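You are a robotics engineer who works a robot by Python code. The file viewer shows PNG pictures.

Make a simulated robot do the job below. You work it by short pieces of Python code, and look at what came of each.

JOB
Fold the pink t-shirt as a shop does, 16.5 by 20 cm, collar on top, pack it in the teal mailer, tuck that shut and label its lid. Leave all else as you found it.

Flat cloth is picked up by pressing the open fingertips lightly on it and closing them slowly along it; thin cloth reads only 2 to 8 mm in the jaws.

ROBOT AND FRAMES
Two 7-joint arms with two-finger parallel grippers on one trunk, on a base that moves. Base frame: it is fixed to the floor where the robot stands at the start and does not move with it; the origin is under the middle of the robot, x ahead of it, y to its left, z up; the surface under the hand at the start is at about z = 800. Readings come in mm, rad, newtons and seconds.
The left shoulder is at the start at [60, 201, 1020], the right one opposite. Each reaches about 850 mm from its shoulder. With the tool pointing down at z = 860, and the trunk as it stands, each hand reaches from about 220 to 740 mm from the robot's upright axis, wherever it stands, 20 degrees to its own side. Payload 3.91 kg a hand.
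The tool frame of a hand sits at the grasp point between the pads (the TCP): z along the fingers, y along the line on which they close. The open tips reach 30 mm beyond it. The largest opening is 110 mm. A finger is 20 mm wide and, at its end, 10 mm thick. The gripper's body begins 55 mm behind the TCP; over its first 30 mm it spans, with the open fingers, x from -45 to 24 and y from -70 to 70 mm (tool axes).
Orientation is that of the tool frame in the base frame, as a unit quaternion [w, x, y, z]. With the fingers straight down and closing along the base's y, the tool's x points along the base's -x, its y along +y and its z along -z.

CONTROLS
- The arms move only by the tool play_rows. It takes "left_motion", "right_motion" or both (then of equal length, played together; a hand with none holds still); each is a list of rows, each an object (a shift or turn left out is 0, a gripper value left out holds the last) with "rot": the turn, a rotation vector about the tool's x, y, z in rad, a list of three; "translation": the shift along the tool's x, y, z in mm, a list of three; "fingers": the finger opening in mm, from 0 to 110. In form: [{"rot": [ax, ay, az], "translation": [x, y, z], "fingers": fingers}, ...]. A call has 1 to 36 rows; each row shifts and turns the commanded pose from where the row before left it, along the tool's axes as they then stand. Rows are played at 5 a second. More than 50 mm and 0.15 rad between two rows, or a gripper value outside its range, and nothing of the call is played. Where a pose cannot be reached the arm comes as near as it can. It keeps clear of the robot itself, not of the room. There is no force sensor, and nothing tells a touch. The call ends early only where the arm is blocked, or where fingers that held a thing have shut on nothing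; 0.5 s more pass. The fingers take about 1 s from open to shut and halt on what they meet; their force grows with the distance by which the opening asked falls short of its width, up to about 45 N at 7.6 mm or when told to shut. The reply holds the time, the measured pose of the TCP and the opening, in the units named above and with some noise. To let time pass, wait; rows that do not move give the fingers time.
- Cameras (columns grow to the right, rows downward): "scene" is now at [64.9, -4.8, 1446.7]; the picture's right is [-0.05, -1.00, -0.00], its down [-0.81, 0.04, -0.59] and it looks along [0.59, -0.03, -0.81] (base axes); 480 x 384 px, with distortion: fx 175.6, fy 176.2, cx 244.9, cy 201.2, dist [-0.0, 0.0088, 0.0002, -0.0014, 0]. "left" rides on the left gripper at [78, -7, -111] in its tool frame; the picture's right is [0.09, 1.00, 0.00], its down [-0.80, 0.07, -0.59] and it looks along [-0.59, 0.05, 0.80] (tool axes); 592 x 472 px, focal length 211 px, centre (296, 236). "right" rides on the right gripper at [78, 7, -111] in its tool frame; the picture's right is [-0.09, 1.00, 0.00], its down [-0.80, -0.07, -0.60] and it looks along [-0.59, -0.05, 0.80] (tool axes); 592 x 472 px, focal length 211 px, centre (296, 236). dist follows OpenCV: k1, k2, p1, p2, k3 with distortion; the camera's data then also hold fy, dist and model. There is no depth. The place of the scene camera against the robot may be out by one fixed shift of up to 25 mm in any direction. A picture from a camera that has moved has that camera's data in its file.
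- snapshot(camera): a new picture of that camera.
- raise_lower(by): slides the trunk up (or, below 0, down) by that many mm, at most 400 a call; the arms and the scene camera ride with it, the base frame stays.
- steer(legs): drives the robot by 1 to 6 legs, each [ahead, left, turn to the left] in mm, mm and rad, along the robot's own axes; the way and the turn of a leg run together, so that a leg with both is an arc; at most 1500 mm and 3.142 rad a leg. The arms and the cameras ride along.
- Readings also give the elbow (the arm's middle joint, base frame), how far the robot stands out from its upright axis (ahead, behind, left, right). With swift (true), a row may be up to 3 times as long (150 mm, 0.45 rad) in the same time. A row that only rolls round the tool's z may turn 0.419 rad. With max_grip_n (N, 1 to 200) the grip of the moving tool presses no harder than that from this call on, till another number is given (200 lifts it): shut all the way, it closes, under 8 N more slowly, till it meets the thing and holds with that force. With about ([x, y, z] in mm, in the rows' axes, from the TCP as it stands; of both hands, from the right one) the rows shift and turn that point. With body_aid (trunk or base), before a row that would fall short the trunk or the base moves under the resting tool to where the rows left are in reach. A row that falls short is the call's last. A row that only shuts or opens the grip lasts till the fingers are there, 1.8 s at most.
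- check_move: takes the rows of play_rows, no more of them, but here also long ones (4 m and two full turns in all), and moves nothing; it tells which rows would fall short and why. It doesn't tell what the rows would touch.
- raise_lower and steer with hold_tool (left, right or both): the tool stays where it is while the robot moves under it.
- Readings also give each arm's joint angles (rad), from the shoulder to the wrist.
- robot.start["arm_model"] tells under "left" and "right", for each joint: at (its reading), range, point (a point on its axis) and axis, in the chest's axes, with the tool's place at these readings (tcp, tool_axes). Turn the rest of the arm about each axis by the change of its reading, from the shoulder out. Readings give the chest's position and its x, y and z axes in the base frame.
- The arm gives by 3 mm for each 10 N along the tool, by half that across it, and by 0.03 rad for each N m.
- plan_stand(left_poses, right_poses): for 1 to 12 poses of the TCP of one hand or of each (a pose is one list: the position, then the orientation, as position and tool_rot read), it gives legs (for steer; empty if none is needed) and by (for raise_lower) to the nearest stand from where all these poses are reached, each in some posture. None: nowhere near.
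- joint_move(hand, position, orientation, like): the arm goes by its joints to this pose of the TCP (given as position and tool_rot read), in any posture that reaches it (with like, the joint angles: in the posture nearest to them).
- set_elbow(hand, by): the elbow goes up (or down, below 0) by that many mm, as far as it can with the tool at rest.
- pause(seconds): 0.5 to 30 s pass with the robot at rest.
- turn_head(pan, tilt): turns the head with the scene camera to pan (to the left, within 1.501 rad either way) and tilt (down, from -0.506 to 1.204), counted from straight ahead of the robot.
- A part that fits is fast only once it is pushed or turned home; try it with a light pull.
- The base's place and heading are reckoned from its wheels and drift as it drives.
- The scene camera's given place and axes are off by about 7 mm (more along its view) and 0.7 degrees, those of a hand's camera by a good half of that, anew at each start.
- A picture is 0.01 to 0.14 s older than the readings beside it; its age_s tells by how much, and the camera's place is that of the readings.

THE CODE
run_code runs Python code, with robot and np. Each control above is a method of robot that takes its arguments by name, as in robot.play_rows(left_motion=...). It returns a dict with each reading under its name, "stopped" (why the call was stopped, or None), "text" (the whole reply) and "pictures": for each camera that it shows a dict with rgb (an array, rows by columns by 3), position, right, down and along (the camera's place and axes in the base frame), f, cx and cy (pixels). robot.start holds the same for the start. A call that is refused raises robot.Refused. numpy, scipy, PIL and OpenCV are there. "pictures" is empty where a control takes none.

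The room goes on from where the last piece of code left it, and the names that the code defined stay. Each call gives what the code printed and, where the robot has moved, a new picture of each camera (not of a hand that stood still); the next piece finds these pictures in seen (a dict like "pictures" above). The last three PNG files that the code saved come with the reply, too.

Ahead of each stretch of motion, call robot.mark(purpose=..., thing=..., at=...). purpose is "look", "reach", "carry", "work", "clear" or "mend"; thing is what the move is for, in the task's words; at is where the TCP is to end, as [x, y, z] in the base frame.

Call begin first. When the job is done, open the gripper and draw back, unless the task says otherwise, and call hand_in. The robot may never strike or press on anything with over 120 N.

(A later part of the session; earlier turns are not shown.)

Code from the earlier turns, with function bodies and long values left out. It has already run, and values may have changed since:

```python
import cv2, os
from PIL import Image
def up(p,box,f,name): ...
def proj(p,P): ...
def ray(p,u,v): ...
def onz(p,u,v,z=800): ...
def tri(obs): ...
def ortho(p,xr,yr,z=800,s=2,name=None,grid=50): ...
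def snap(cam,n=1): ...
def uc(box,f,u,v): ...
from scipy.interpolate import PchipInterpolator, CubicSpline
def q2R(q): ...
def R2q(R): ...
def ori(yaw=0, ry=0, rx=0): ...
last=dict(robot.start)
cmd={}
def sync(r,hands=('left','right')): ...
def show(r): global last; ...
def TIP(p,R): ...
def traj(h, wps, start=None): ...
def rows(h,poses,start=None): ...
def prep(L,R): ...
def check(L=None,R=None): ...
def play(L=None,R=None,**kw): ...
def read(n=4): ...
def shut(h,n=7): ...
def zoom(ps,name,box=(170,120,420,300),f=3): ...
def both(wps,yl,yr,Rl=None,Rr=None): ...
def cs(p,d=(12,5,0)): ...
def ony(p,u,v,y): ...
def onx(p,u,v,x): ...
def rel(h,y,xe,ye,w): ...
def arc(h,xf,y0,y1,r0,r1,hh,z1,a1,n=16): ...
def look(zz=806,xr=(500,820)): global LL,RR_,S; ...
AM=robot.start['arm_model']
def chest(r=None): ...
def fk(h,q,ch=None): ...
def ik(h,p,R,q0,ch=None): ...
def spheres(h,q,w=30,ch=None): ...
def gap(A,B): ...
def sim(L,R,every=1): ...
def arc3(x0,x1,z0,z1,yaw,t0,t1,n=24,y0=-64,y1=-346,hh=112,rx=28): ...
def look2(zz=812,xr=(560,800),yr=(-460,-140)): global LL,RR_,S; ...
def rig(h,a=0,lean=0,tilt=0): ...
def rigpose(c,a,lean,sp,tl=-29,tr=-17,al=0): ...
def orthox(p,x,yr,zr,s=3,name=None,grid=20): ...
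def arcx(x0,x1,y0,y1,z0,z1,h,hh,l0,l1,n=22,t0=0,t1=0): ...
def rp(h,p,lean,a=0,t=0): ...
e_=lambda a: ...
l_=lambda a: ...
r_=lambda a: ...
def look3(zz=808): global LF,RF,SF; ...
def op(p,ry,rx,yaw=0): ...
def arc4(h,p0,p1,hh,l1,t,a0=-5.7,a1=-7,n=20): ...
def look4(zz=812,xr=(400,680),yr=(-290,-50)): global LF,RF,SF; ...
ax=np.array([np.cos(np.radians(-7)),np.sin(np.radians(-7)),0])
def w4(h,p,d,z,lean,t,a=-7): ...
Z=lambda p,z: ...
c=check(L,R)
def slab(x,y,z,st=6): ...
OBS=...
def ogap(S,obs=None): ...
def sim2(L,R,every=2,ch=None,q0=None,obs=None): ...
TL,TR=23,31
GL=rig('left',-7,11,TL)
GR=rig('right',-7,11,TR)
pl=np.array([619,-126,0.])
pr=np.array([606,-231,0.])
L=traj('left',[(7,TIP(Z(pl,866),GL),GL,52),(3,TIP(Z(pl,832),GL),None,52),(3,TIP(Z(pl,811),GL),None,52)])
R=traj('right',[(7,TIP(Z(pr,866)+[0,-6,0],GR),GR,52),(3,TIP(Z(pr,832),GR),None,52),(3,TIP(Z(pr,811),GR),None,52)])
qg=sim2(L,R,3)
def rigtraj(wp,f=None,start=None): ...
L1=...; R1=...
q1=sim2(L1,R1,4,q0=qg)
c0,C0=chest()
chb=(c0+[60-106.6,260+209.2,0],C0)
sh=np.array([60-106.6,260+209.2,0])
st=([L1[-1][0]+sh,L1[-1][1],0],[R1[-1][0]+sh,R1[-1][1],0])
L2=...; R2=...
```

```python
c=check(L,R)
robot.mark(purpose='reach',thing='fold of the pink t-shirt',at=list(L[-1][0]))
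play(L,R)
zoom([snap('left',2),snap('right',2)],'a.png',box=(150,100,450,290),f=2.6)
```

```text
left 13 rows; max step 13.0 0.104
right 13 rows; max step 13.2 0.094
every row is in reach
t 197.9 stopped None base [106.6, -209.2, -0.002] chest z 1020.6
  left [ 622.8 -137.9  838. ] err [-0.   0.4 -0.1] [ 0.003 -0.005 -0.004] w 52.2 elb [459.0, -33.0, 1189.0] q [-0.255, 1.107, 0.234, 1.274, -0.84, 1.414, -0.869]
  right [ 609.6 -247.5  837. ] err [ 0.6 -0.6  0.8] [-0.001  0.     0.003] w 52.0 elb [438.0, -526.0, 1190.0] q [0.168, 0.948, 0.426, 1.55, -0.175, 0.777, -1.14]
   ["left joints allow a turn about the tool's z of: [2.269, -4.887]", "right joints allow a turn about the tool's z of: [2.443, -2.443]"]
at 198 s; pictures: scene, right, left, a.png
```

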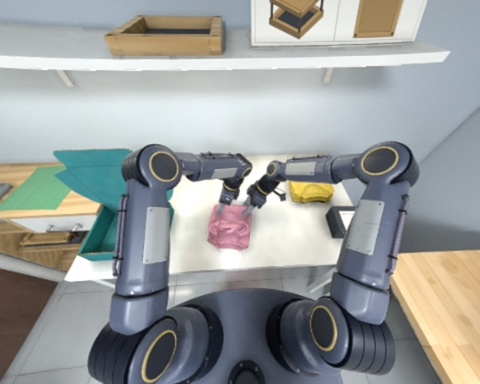

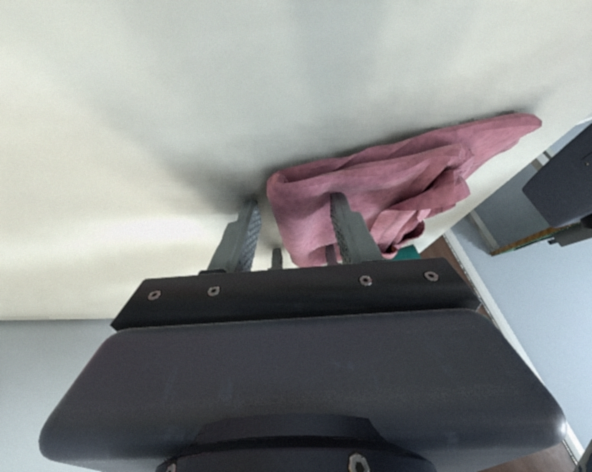

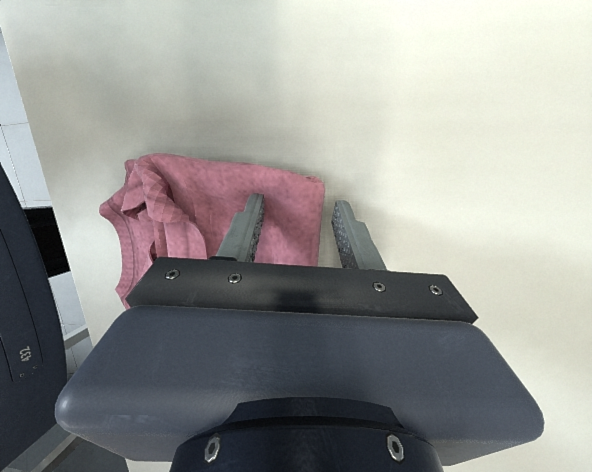

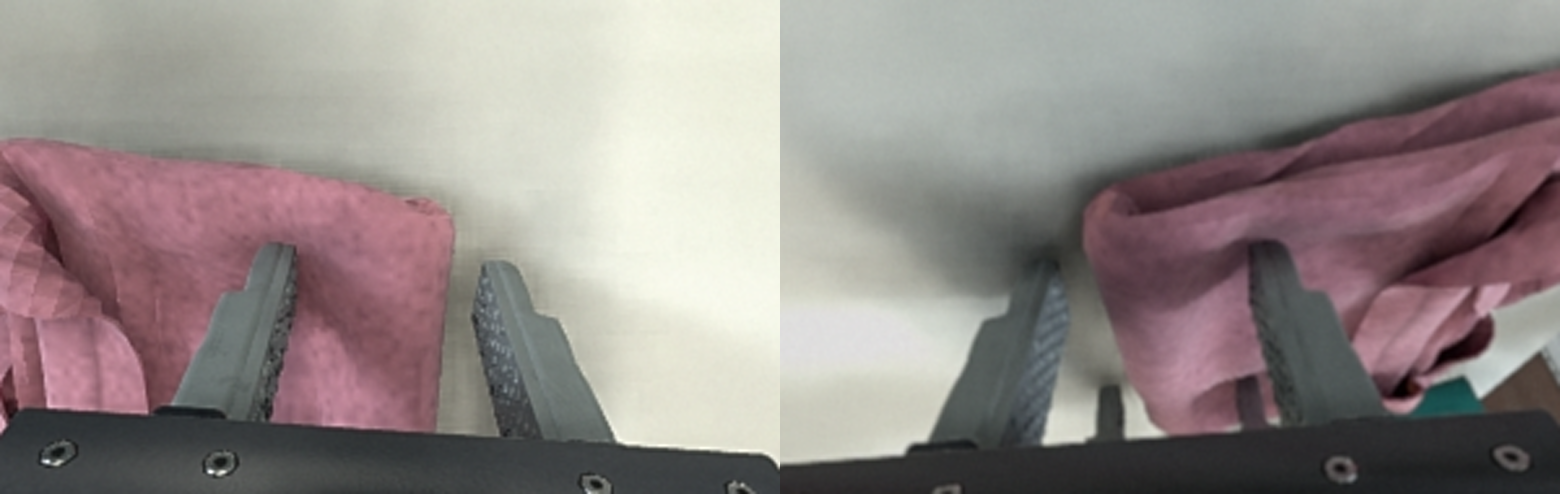

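```python
GL=rig('left',-7,7,TL);GR=rig('right',-7,7,TR)
play(traj('left',[(2,TIP(Z(pl,807.5),GL),GL,None)]),traj('right',[(2,TIP(Z(pr,808),GR),GR,None)]))
robot.mark(purpose='work',thing='fold of the pink t-shirt',at=list(cmd['left'][0]))
play(traj('left',[(7,TIP(Z(pl,809.5),GL),None,0)]),traj('right',[(7,TIP(Z(pr,810),GR),None,0)]))
zoom([snap('left',2),snap('right',2)],'a.png',box=(150,100,450,290),f=2.6)
```

```text
t 198.7 stopped None base [106.6, -209.2, -0.002] chest z 1020.6
  left [ 620.7 -138.4  836.1] err [-0.2 -0.4  1.2] [ 0.004 -0.006 -0.001] w 52.2 elb [454.0, -31.0, 1198.0] q [-0.264, 1.075, 0.223, 1.342, -0.871, 1.339, -0.806]
  right [ 607.6 -247.4  835.3] err [ 0.4 -0.7  1.8] [-0.003 -0.005  0.005] w 52.0 elb [433.0, -528.0, 1196.0] q [0.171, 0.925, 0.424, 1.607, -0.197, 0.686, -1.152]
   ["left joints allow a turn about the tool's z of: [2.269, -4.887]", "right joints allow a turn about the tool's z of: [2.443, -2.443]"]
t 211.6 stopped None base [106.6, -209.2, -0.002] chest z 1020.6
  left [ 620.9 -139.2  838.8] err [-0.  -1.2  1.9] [ 0.001 -0.    -0.001] w 7.3 elb [453.0, -32.0, 1199.0] q [-0.269, 1.073, 0.222, 1.342, -0.873, 1.344, -0.806]
  right [ 607.9 -247.8  837.8] err [ 0.7 -1.1  2.3] [-0.003 -0.003  0.001] w 8.8 elb [432.0, -528.0, 1198.0] q [0.168, 0.92, 0.424, 1.607, -0.197, 0.691, -1.15]
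   ["left joints allow a turn about the tool's z of: [2.269, -4.887]", "right joints allow a turn about the tool's z of: [2.443, -2.443]"]
at 212 s; pictures: scene, right, left, a.png
```

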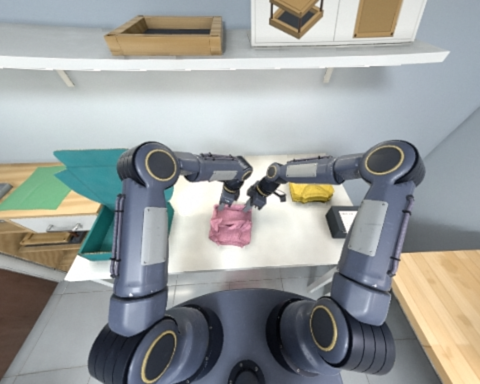

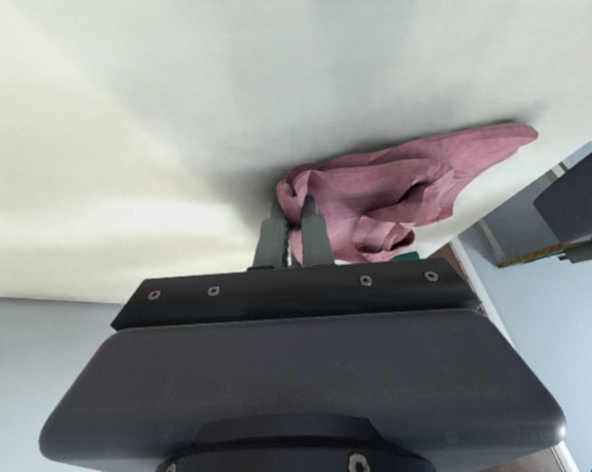

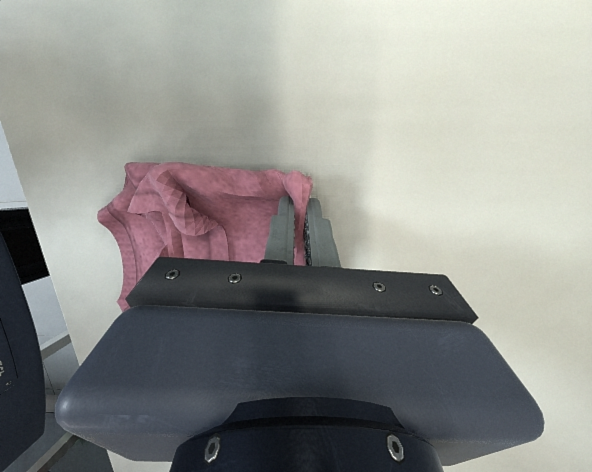

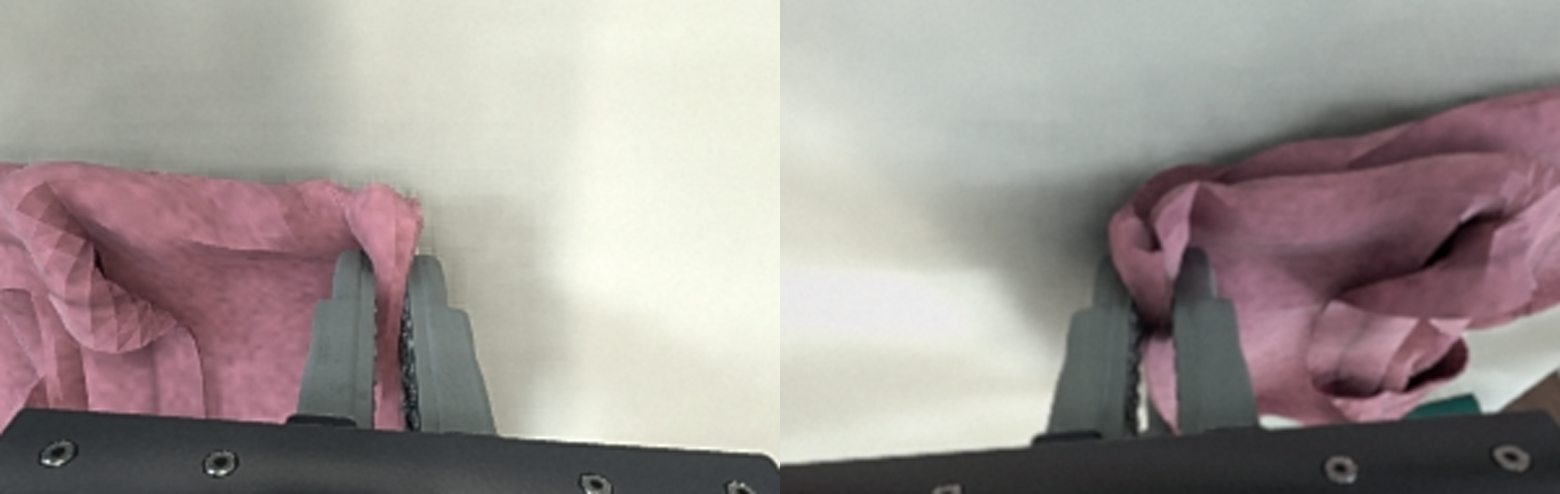

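```python
rigst=[612.5,-178.5,810.,-7.,7.,105.8,TL,TR]
def rigpath(wp,st=None,f=0.):
    # wp: (rows, centre, yaw, lean[, spacing, tl, tr])
    st=list(st or rigst); T=[0];V=[st]
    for w in wp:
        v=list(w[1])+list(w[2:]); v=v+V[-1][len(v):]; T.append(T[-1]+w[0]);V.append(v)
    X=PchipInterpolator(T,np.array(V,float))(np.arange(1,T[-1]+1)); L=[];R=[]
    for v in X:
        l,r=rigpose(v[:3],*v[3:]); L.append([l[0],l[1],f]);R.append([r[0],r[1],f])
    return L,R,list(X[-1])
L,R,rs=rigpath([(2,[612,-178.5,826],-7,7),(4,[596,-180,905],-9,4),(5,[565,-215,985],-25,0),(6,[535,-310,1003],-62,0),(6,[524,-385,1003],-90,2)])
qq=sim2(L,R,3);c=check(L,R)
L1,R1,rs1=rigpath([(2,[524,-372,975],-90,8),(4,[524,-305,905],-90,18),(4,[524,-232,848],-90,24),(4,[524,-165,826],-90,30)],rs)
print();qq=sim2(L1,R1,2,q0=qq)
```

```text
0 (22, 'wrist', 'body') L (117, 'cam', 'rwing') R (261, 'finger', 'rwing') err 0.0 0.0 q4-7 [ 1.3 -0.9  1.4 -0.8] [ 1.6 -0.2  0.7 -1.1]
3 (22, 'wrist', 'body') L (117, 'cam', 'rwing') R (256, 'finger', 'rwing') err 0.0 0.0 q4-7 [ 1.4 -0.9  1.4 -0.8] [ 1.6 -0.2  0.7 -1.1]
6 (22, 'wrist', 'body') L (129, 'cam', 'rwing') R (261, 'finger', 'rwing') err 0.0 0.0 q4-7 [ 1.4 -0.8  1.5 -0.9] [ 1.7 -0.1  0.8 -1. ]
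9 (22, 'wrist', 'body') L (175, 'cam', 'rwing') R (286, 'finger', 'rwing') err 0.0 0.0 q4-7 [ 1.5 -0.9  1.5 -1. ] [ 1.9 -0.1  0.7 -0.9]
12 (22, 'wrist', 'body') L (220, 'finger', 'rwing') R (320, 'finger', 'rwing') err 0.0 0.0 q4-7 [ 1.5 -0.9  1.5 -1.1] [ 2.1 -0.1  0.6 -0.6]
15 (22, 'wrist', 'body') L (245, 'upper', 'rwall') R (359, 'body', 'rwing') err 0.0 0.0 q4-7 [ 1.4 -1.   1.4 -1.3] [ 2.2 -0.3  0.6 -0.1]
18 (22, 'wrist', 'body') L (244, 'upper', 'rwall') R (376, 'body', 'rwing') err 0.0 0.0 q4-7 [ 1.3 -1.   1.4 -1.5] [ 2.3 -0.5  0.6  0.3]
21 (22, 'wrist', 'body') L (243, 'upper', 'front') R (389, 'body', 'rwing') err 0.0 0.0 q4-7 [ 1.3 -1.   1.4 -1.7] [ 2.3 -0.6  0.6  0.6]
22 (22, 'wrist', 'body') L (243, 'upper', 'rwall') R (394, 'body', 'rwing') err 0.0 0.0 q4-7 [ 1.2 -1.1  1.4 -1.8] [ 2.3 -0.6  0.7  0.7]
left 23 rows; max step 23.3 0.12
right 23 rows; max step 23.5 0.12
every row is in reach

0 (22, 'wrist', 'body') L (243, 'upper', 'rwall') R (393, 'body', 'rwing') err 0.0 0.0 q4-7 [ 1.2 -1.1  1.4 -1.8] [ 2.4 -0.6  0.6  0.7]
2 (22, 'wrist', 'body') L (242, 'upper', 'rwall') R (382, 'body', 'rwing') err 0.0 0.0 q4-7 [ 1.3 -1.1  1.4 -1.8] [ 2.4 -0.7  0.4  0.8]
4 (22, 'wrist', 'body') L (240, 'upper', 'front') R (358, 'body', 'rwing') err 0.0 0.0 q4-7 [ 1.4 -1.1  1.4 -1.8] [ 2.5 -1.3  0.3  1.5]
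6 (22, 'wrist', 'body') L (230, 'upper', 'lid') R (333, 'body', 'rwing') err 0.0 0.0 q4-7 [ 1.5 -1.2  1.3 -1.7] [ 2.5 -2.   0.4  2.3]
8 (22, 'wrist', 'body') L (218, 'upper', 'lid') R (304, 'finger', 'rwing') err 0.0 0.0 q4-7 [ 1.6 -1.2  1.3 -1.7] [ 2.5 -2.2  0.6  2.5]
10 (22, 'wrist', 'body') L (209, 'upper', 'lid') R (272, 'body', 'rwall') err 0.0 0.0 q4-7 [ 1.7 -1.3  1.3 -1.7] [ 2.5 -2.3  0.8  2.7]
12 (22, 'wrist', 'body') L (202, 'upper', 'lid') R (242, 'body', 'rwall') err 0.0 0.0 q4-7 [ 1.7 -1.3  1.2 -1.6] [ 2.4 -2.4  0.9  2.7]
13 (22, 'wrist', 'body') L (190, 'finger', 'rwing') R (227, 'finger', 'rwall') err 0.0 0.0 q4-7 [ 1.8 -1.4  1.2 -1.6] [ 2.4 -2.4  0.9  2.8]
at 212 s; pictures: scene
```

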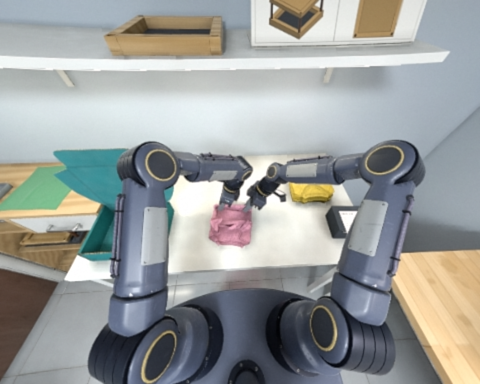

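```python
S=snap('scene',6); A=snap('left',3); B=snap('right',3)
Image.fromarray(cv2.resize(S['rgb'],None,fx=2.5,fy=2.5,interpolation=cv2.INTER_CUBIC)).save('a.png')
Image.fromarray(cv2.resize(A['rgb'],None,fx=1.6,fy=1.6,interpolation=cv2.INTER_CUBIC)).save('b.png')
Image.fromarray(cv2.resize(B['rgb'],None,fx=1.6,fy=1.6,interpolation=cv2.INTER_CUBIC)).save('c.png')
show(last)
print(last['text'])
```

```text
t 211.6 stopped None base [106.6, -209.2, -0.002] chest z 1020.6
  left [ 620.9 -139.2  838.8] err [-0.  -1.2  1.9] [ 0.001 -0.    -0.001] w 7.3 elb [453.0, -32.0, 1199.0] q [-0.269, 1.073, 0.222, 1.342, -0.873, 1.344, -0.806]
  right [ 607.9 -247.8  837.8] err [ 0.7 -1.1  2.3] [-0.003 -0.003  0.001] w 8.8 elb [432.0, -528.0, 1198.0] q [0.168, 0.92, 0.424, 1.607, -0.197, 0.691, -1.15]
   ["left joints allow a turn about the tool's z of: [2.269, -4.887]", "right joints allow a turn about the tool's z of: [2.443, -2.443]"]
time_s: 211.6
left_position: [620.9, -139.2, 838.8]
left_tool_rot: [-0.177, 0.74, 0.639, 0.109]
left_width: 7.3
left_joint angles: [-0.269, 1.073, 0.222, 1.342, -0.873, 1.344, -0.806]
left_elbow: [453.0, -32.0, 1199.0]
right_position: [607.9, -247.8, 837.8]
right_tool_rot: [0.161, -0.625, 0.731, 0.223]
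right_width: 8.8
right_joint angles: [0.168, 0.92, 0.424, 1.607, -0.197, 0.691, -1.15]
right_elbow: [432.0, -528.0, 1198.0]
left joints allow a turn about the tool's z of: [2.269, -4.887]
right joints allow a turn about the tool's z of: [2.443, -2.443]
trunk travel left (down, up): [-464.0, 126.0]
robot x, y, heading: [106.6, -209.2, -0.002]
stands out: [580.0, 290.0, 290.0, 390.0]
chest position: [109.2, -214.7, 1020.6]
chest axes: [[1.0, -0.0001, -0.0021], [0.0001, 1.0, 0.0005], [0.0021, -0.0005, 1.0]]
head pan, tilt: [-0.049, 0.941]
at 212 s; pictures: a.png, b.png, c.png
```

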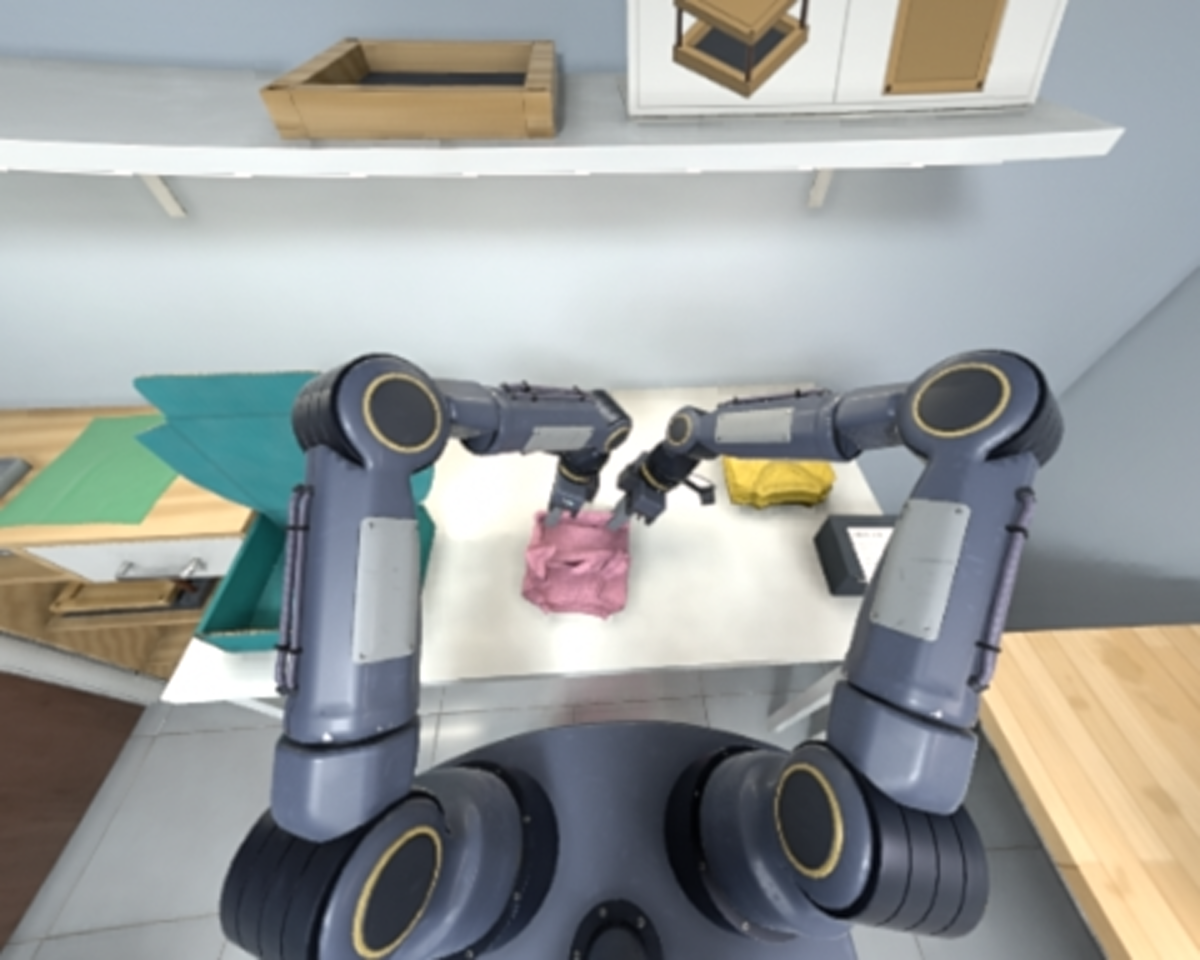

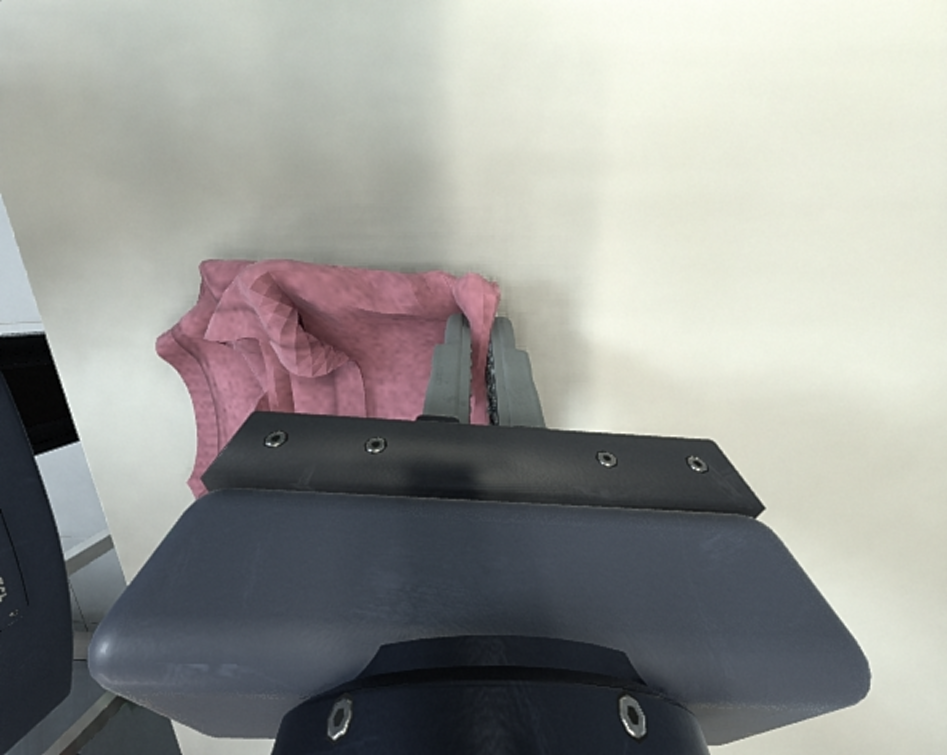

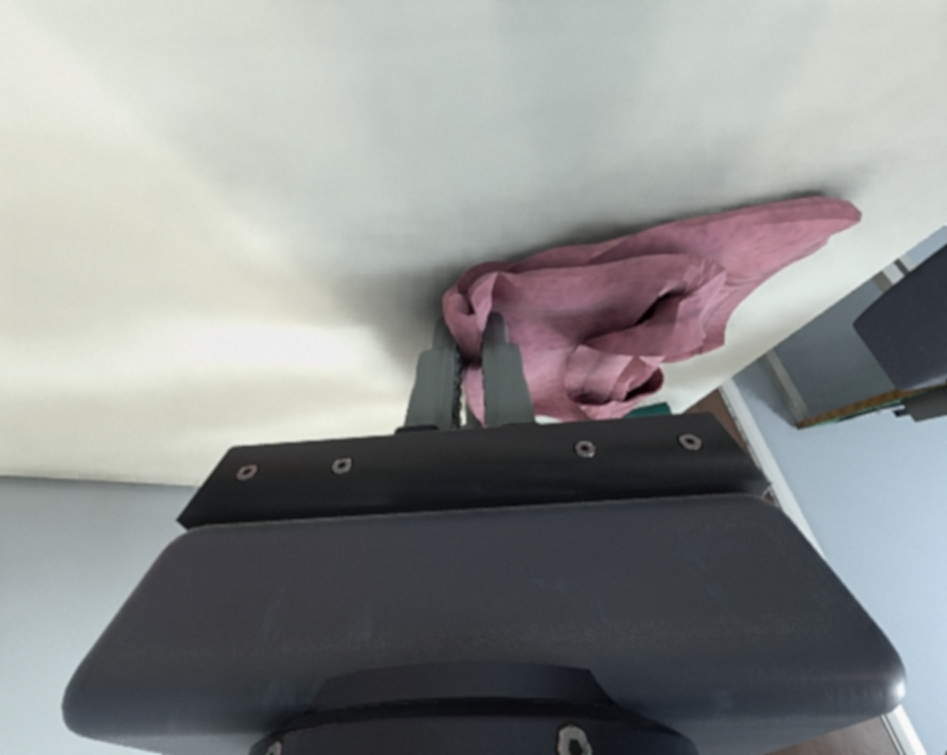

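```python
L,R,rs = rigpath([(2,[612,-178.5,826],-7,7),(4,[596,-180,905],-9,4),(5,[565,-215,985],-25,0),(6,[535,-310,1003],-62,0),(6,[524,-385,1003],-90,2)])
robot.mark(purpose='work',thing='pink t-shirt',at=[float(v) for v in L[-1][0]])
r=play(L,R); rigst=rs
S=snap('scene',6); A=snap('left',3); B=snap('right',3)
Image.fromarray(cv2.resize(S['rgb'],None,fx=2.5,fy=2.5,interpolation=cv2.INTER_CUBIC)).save('a.png')
Image.fromarray(cv2.resize(A['rgb'],None,fx=1.6,fy=1.6,interpolation=cv2.INTER_CUBIC)).save('b.png')
Image.fromarray(cv2.resize(B['rgb'],None,fx=1.6,fy=1.6,interpolation=cv2.INTER_CUBIC)).save('c.png')
```

```text
t 217.6 stopped None base [106.6, -209.2, -0.002] chest z 1019.7
  left [ 565.9 -386.4 1031.5] err [ 0.7 -0.4  0.9] [-0.002 -0.001 -0.001] w 6.8 elb [391.0, -96.0, 1259.0] q [-0.62, 0.953, 0.583, 1.216, -1.038, 1.37, -1.817]
  right [ 455.9 -385.6 1029.6] err [0.3 0.3 0.9] [ 0.004  0.    -0.   ] w 8.0 elb [93.0, -515.0, 1334.0] q [0.19, -0.223, 0.555, 2.318, -0.569, 0.667, 0.681]
   ["left joints allow a turn about the tool's z of: [1.222, -5.411]", "right joints allow a turn about the tool's z of: [2.269, -2.793]"]
at 224 s; pictures: scene, right, left, a.png, b.png, c.png
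```

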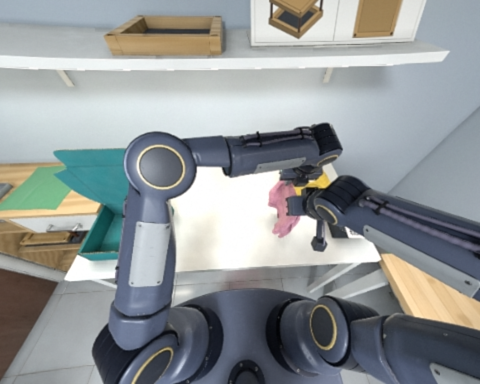

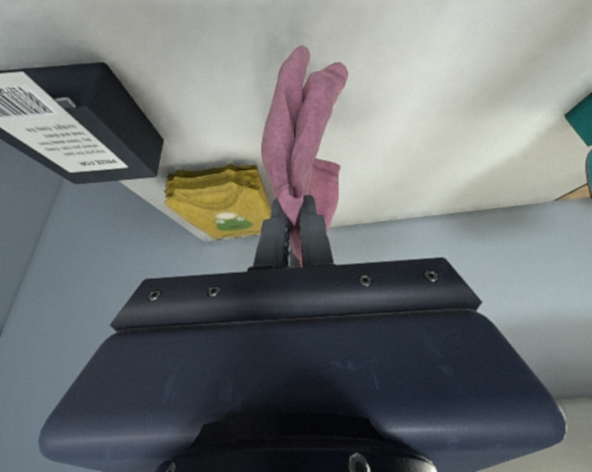

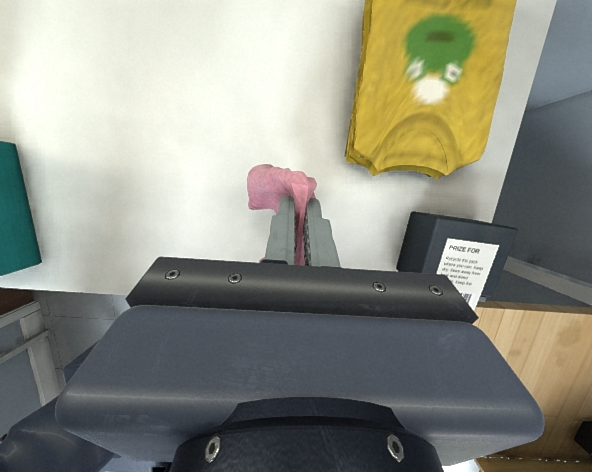

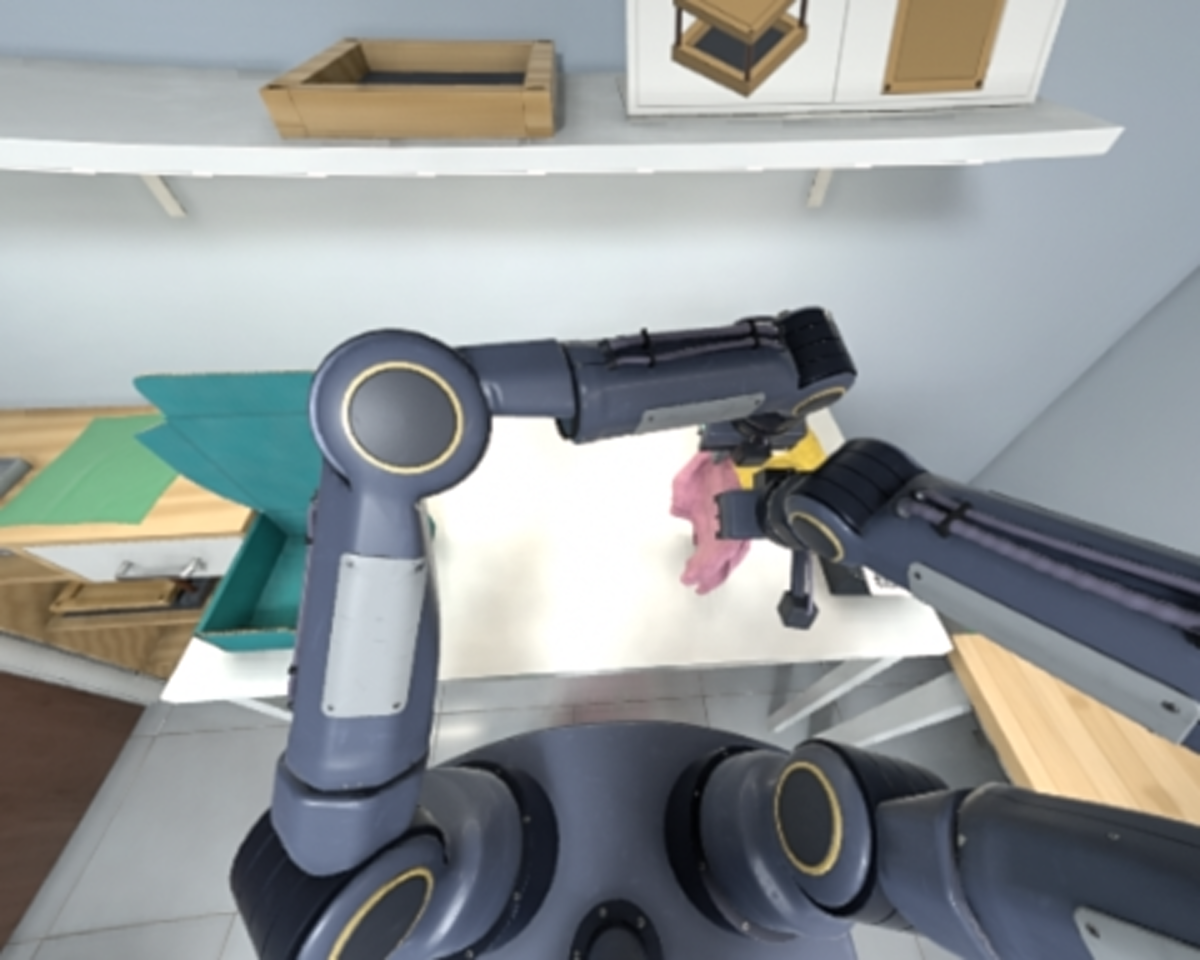

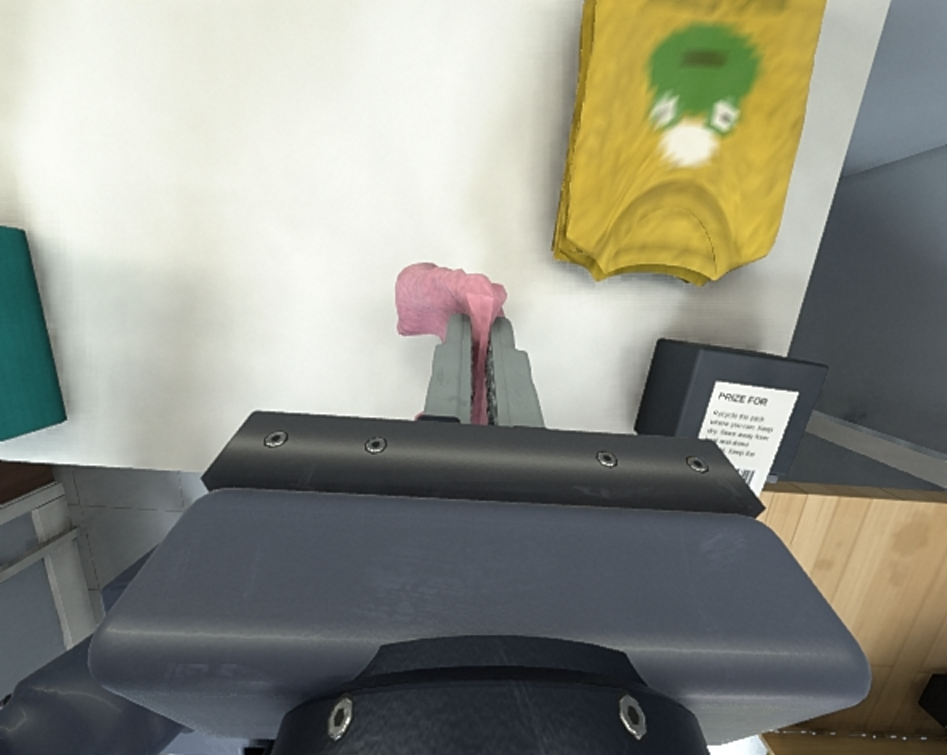

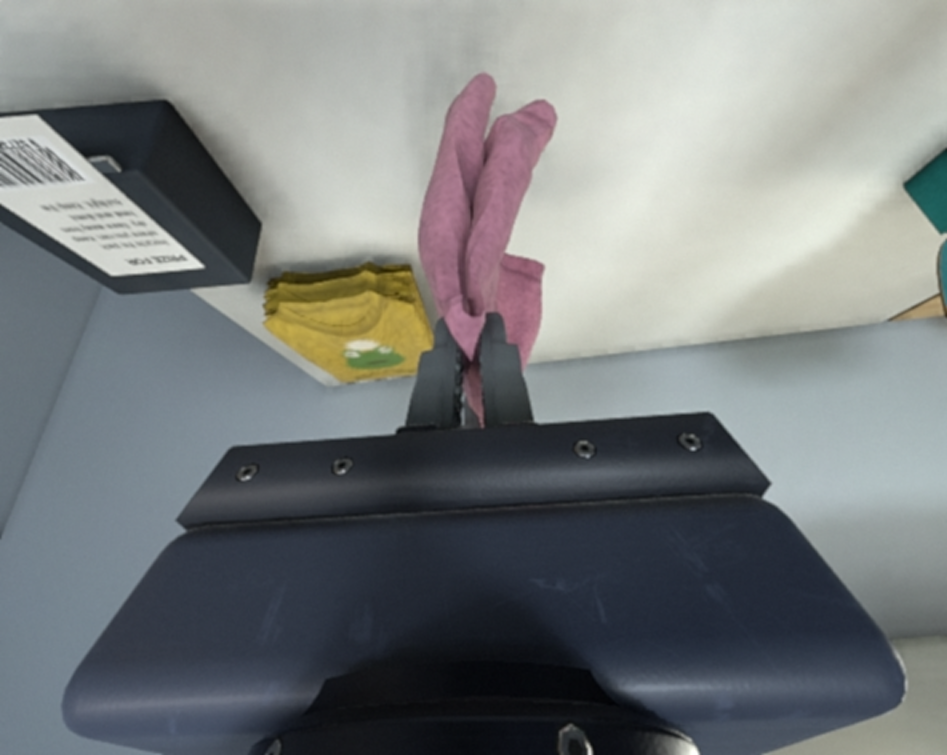

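```python
print(rigst); show(last)
S=snap('scene',8); A=snap('left',3); B=snap('right',3)
Image.fromarray(cv2.resize(S['rgb'][150:270,240:360],None,fx=8,fy=8,interpolation=cv2.INTER_CUBIC)).save('a.png')
Image.fromarray(cv2.resize(A['rgb'][130:270,220:360],None,fx=6,fy=6,interpolation=cv2.INTER_CUBIC)).save('b.png')
Image.fromarray(cv2.resize(B['rgb'][30:270,220:380],None,fx=4,fy=4,interpolation=cv2.INTER_CUBIC)).save('c.png')
HS,HA,HB=S,A,B
for p in (S,A,B): print(p['position'].round(1),p['along'].round(2))
print({k:(np.min(v,0),np.max(v,0)) for k,v in OBS.items()})
```

```text
[np.float64(524.0), np.float64(-385.0), np.float64(1003.0), np.float64(-90.0), np.float64(2.0), np.float64(105.8), np.float64(23.0), np.float64(31.0)]
t 217.6 stopped None base [106.6, -209.2, -0.002] chest z 1019.7
  left [ 565.9 -386.4 1031.5] err [ 0.7 -0.4  0.9] [-0.002 -0.001 -0.001] w 6.8 elb [391.0, -96.0, 1259.0] q [-0.62, 0.953, 0.583, 1.216, -1.038, 1.37, -1.817]
  right [ 455.9 -385.6 1029.6] err [0.3 0.3 0.9] [ 0.004  0.    -0.   ] w 8.0 elb [93.0, -515.0, 1334.0] q [0.19, -0.223, 0.555, 2.318, -0.569, 0.667, 0.681]
   ["left joints allow a turn about the tool's z of: [1.222, -5.411]", "right joints allow a turn about the tool's z of: [2.269, -2.793]"]
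[ 171.6 -220.1 1446.3] [ 0.59 -0.03 -0.81]
[ 595.4 -383.9 1165.2] [-0.23 -0.02 -0.97]
[ 330.8 -380.7 1085.6] [ 0.92 -0.04 -0.38]
{'front': (array([418.,  76., 800.]), array([421., 336., 867.])), 'rwall': (array([418.,  76., 800.]), array([623.,  88., 867.])), 'lwall': (array([418., 324., 800.]), array([623., 336., 867.])), 'back': (array([620.,  76., 800.]), array([623., 336., 867.])), 'lid': (array([620.,  80., 867.]), array([ 626.,  332., 1125.])), 'rwing': (array([620.,  29., 880.]), array([ 626.,   80., 1045.])), 'lwing': (array([620., 332., 880.]), array([ 626.,  383., 1045.]))}
at 229 s; pictures: a.png, b.png, c.png
```

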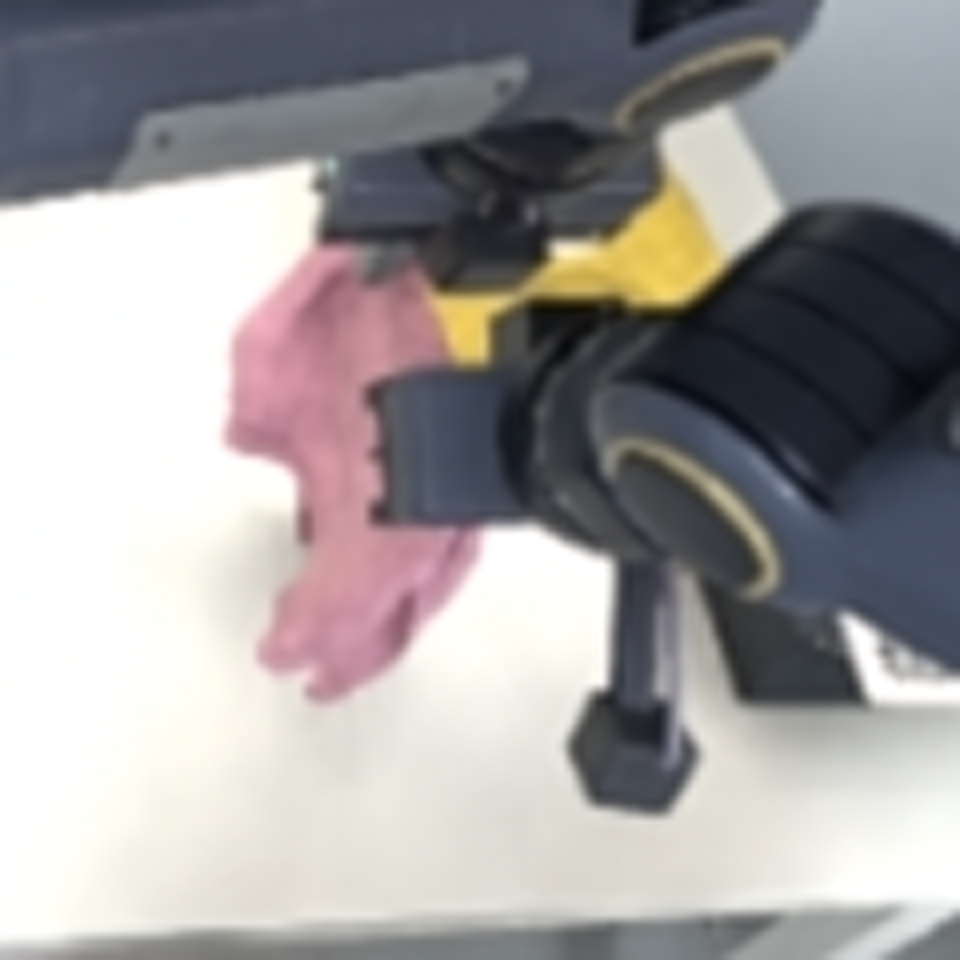

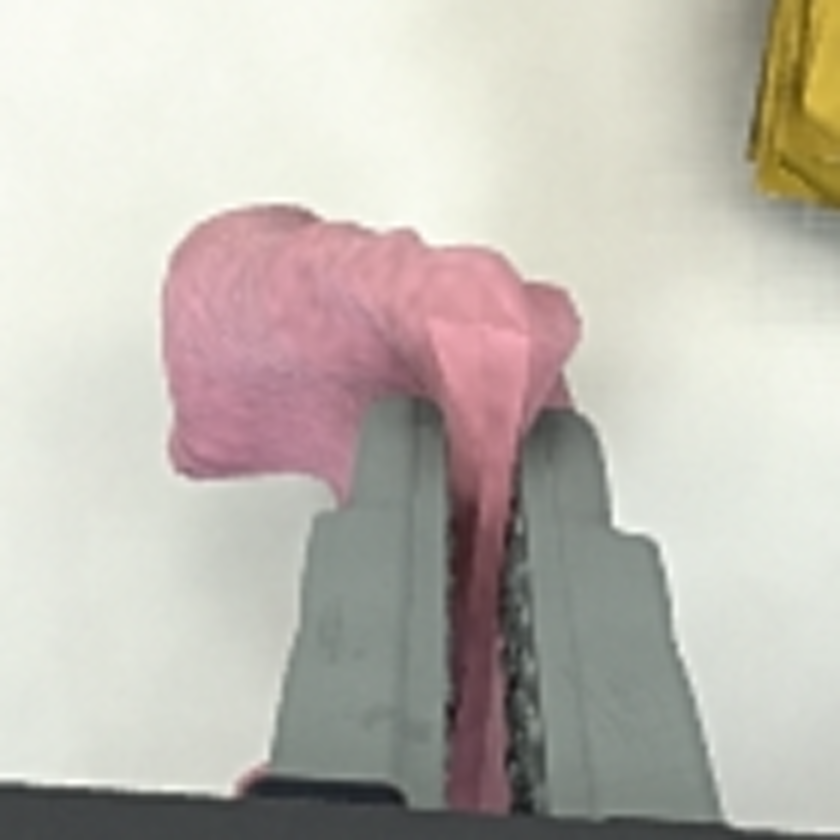

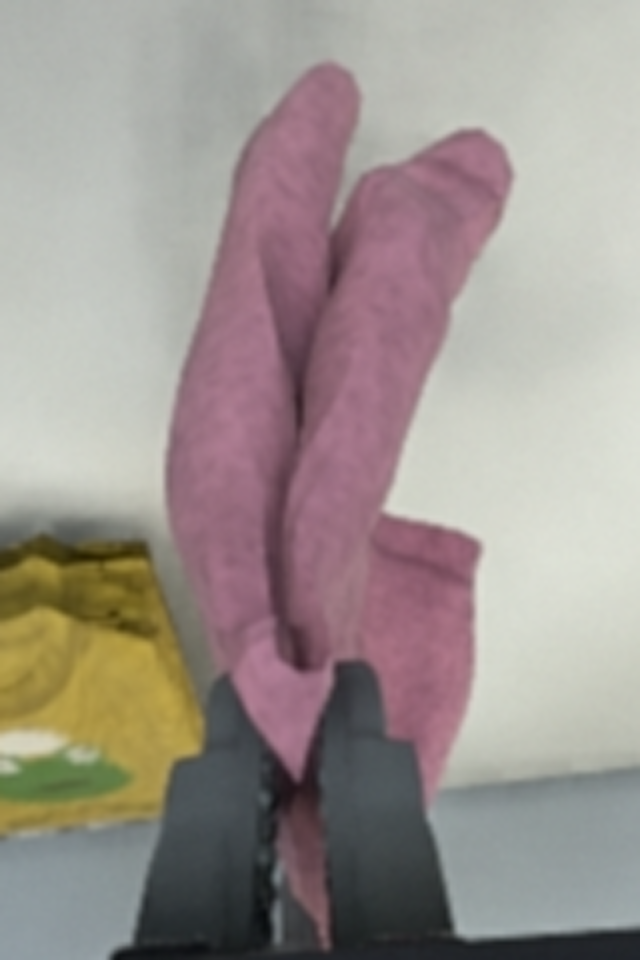

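```python
print(rigst)
Sx=cs(HS)
print('collar near',tri([(HB,302.5,46.3),(Sx,280,237.5)]))
print('hem near',tri([(HB,342,63.5),(Sx,273,233)]))
print('hem far',tri([(HB,340.5,165),(Sx,268.5,205),(HA,249.7,208.3)]))
print('hem far LR',tri([(HB,340.5,165),(HA,249.7,208.3)]))
L1,R1,rs1 = rigpath([(2,[524,-372,975],-90,8),(4,[524,-305,905],-90,18),(4,[524,-232,848],-90,24),(4,[524,-165,826],-90,30)])
print(check(L1,R1))
sim2(L1,R1)
```

```text
[np.float64(524.0), np.float64(-385.0), np.float64(1003.0), np.float64(-90.0), np.float64(2.0), np.float64(105.8), np.float64(23.0), np.float64(31.0)]
collar near (array([ 459.88062818, -363.15409   ,  819.36167276]), [array([-0. ,  0.3]), array([0. , 0.1])])
hem near (array([ 457.43520603, -329.82242466,  863.8202657 ]), [array([-0.4,  2.1]), array([-0. ,  0.4])])
hem far (array([ 562.3710412 , -324.80845828,  892.15663628]), [array([-1.2,  0.1]), array([0.2, 0.1]), array([-1.9, -0.3])])
hem far LR (array([ 561.97168347, -325.22550985,  892.30279252]), [array([-1.5, -0. ]), array([-1.6,  0. ])])
left 14 rows; max step 25.9 0.054
right 14 rows; max step 25.9 0.054
every row is in reach
{'stopped': None, 'text': 'every row is in reach', 'every row is in reach': '', 'pictures': {}}
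0 (22, 'wrist', 'body') L (243, 'upper', 'front') R (393, 'body', 'rwing') err 0.0 0.0 q4-7 [ 1.2 -1.1  1.4 -1.8] [ 2.4 -0.6  0.6  0.7]
2 (22, 'wrist', 'body') L (242, 'upper', 'front') R (382, 'body', 'rwing') err 0.0 0.0 q4-7 [ 1.3 -1.1  1.4 -1.8] [ 2.4 -0.6  0.4  0.8]
4 (22, 'wrist', 'body') L (241, 'upper', 'front') R (358, 'body', 'rwing') err 0.0 0.0 q4-7 [ 1.4 -1.1  1.4 -1.8] [ 2.5 -1.3  0.3  1.5]
6 (22, 'wrist', 'body') L (234, 'upper', 'lid') R (333, 'body', 'rwing') err 0.0 0.0 q4-7 [ 1.5 -1.2  1.3 -1.7] [ 2.5 -1.9  0.4  2.3]
8 (22, 'wrist', 'body') L (222, 'upper', 'lid') R (304, 'finger', 'rwing') err 0.0 0.0 q4-7 [ 1.6 -1.2  1.3 -1.7] [ 2.5 -2.2  0.6  2.5]
10 (22, 'wrist', 'body') L (213, 'upper', 'lid') R (272, 'body', 'rwall') err 0.0 0.0 q4-7 [ 1.7 -1.3  1.3 -1.7] [ 2.5 -2.3  0.8  2.6]
12 (22, 'wrist', 'body') L (205, 'finger', 'rwing') R (242, 'body', 'rwall') err 0.0 0.0 q4-7 [ 1.7 -1.3  1.2 -1.7] [ 2.4 -2.4  0.9  2.7]
13 (22, 'wrist', 'body') L (190, 'finger', 'rwing') R (227, 'finger', 'rwall') err 0.0 0.0 q4-7 [ 1.8 -1.3  1.2 -1.6] [ 2.4 -2.4  0.9  2.8]
at 229 s; pictures: scene
```

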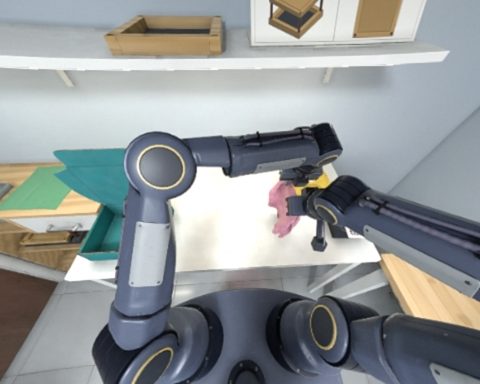

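```python
L1,R1,rs1 = rigpath([(2,[528,-368,980],-90,2),(4,[540,-305,948],-90,2),(4,[550,-230,912],-90,2),(4,[555,-160,868],-90,2),(4,[555,-105,824],-90,2)])
print(check(L1,R1)['text'])
sim2(L1,R1)
print(AM['right']['range'])
```

```text
left 18 rows; max step 21.5 0.0
right 18 rows; max step 21.5 0.0
every row is in reach
every row is in reach
0 (22, 'wrist', 'body') L (243, 'upper', 'rwall') R (385, 'body', 'rwing') err 0.0 0.0 q4-7 [ 1.3 -1.   1.3 -1.8] [ 2.3 -0.7  0.6  0.8]
2 (22, 'wrist', 'body') L (240, 'upper', 'lid') R (361, 'body', 'rwing') err 0.0 0.0 q4-7 [ 1.4 -1.1  1.3 -1.8] [ 2.4 -0.9  0.6  1.1]
4 (22, 'wrist', 'body') L (229, 'upper', 'lid') R (328, 'body', 'rwing') err 0.0 0.0 q4-7 [ 1.5 -1.1  1.2 -1.8] [ 2.3 -1.1  0.7  1.4]
6 (22, 'wrist', 'body') L (221, 'upper', 'lid') R (294, 'body', 'rwing') err 0.0 0.0 q4-7 [ 1.6 -1.1  1.1 -1.8] [ 2.3 -1.3  0.8  1.6]
8 (22, 'wrist', 'body') L (210, 'fore', 'lid') R (259, 'body', 'rwing') err 0.0 0.0 q4-7 [ 1.7 -1.1  1.  -1.8] [ 2.2 -1.4  0.9  1.8]
10 (22, 'wrist', 'body') L (181, 'body', 'rwing') R (227, 'body', 'rwing') err 0.0 0.0 q4-7 [ 1.8 -1.2  1.  -1.8] [ 2.2 -1.5  1.   1.9]
12 (22, 'wrist', 'body') L (146, 'body', 'rwing') R (198, 'body', 'rwing') err 0.0 0.0 q4-7 [ 1.8 -1.2  0.9 -1.8] [ 2.1 -1.5  1.   2. ]
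14 (22, 'wrist', 'body') L (116, 'body', 'rwing') R (170, 'body', 'rwall') err 0.0 0.0 q4-7 [ 1.9 -1.3  0.8 -1.8] [ 2.  -1.6  1.1  2.1]
16 (22, 'wrist', 'body') L (90, 'body', 'rwing') R (137, 'body', 'rwall') err 0.0 0.0 q4-7 [ 1.9 -1.4  0.7 -1.8] [ 2.  -1.6  1.1  2.1]
17 (22, 'wrist', 'body') L (79, 'body', 'rwing') R (121, 'body', 'rwall') err 0.0 0.0 q4-7 [ 2.  -1.4  0.7 -1.7] [ 1.9 -1.7  1.1  2.1]
[[-2.25147, 2.25147], [-1.46608, 2.05949], [-2.56563, 2.56563], [0.03491, 2.6529], [-2.86234, 2.86234], [-2.00713, 2.00713], [-3.00197, 3.00197]]
at 229 s; pictures: scene
```

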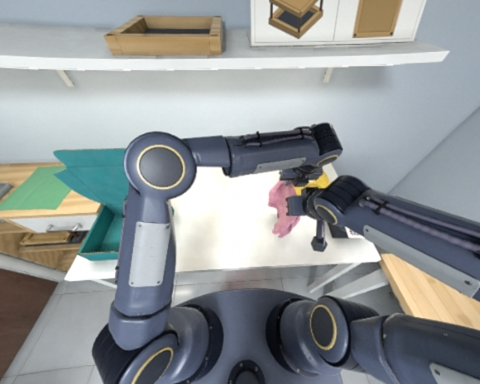

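```python
robot.mark(purpose='work',thing='pink t-shirt',at=[float(v) for v in L1[-1][0]])
r=play(L1,R1); rigst=rs1
S=snap('scene',8); A=snap('left',3); B=snap('right',3)
ortho(cs(S),(420,700),(-360,-40),s=3,name='a.png',z=815,grid=20)
Image.fromarray(cv2.resize(A['rgb'],None,fx=1.6,fy=1.6,interpolation=cv2.INTER_CUBIC)).save('b.png')
Image.fromarray(cv2.resize(B['rgb'],None,fx=1.6,fy=1.6,interpolation=cv2.INTER_CUBIC)).save('c.png')
```

```text
t 234.0 stopped None base [106.6, -209.2, -0.002] chest z 1020.2
  left [ 596.1 -105.2  852.4] err [-0.1  0.8  0.8] [-0.004 -0.001 -0.004] w 7.0 elb [391.0, 78.0, 1257.0] q [0.017, 0.723, 0.379, 1.963, -1.431, 0.691, -1.73]
  right [ 487.6 -106.4  850.1] err [ 1.  -0.5  0.4] [-0.     0.001  0.001] w 8.0 elb [427.0, -349.0, 1226.0] q [-0.473, 1.044, 0.571, 1.932, -1.641, 1.056, 2.145]
   ["left joints allow a turn about the tool's z of: [1.222, -6.283]", "right joints allow a turn about the tool's z of: [0.873, -2.618]"]
at 234 s; pictures: scene, right, left, a.png, b.png, c.png
```

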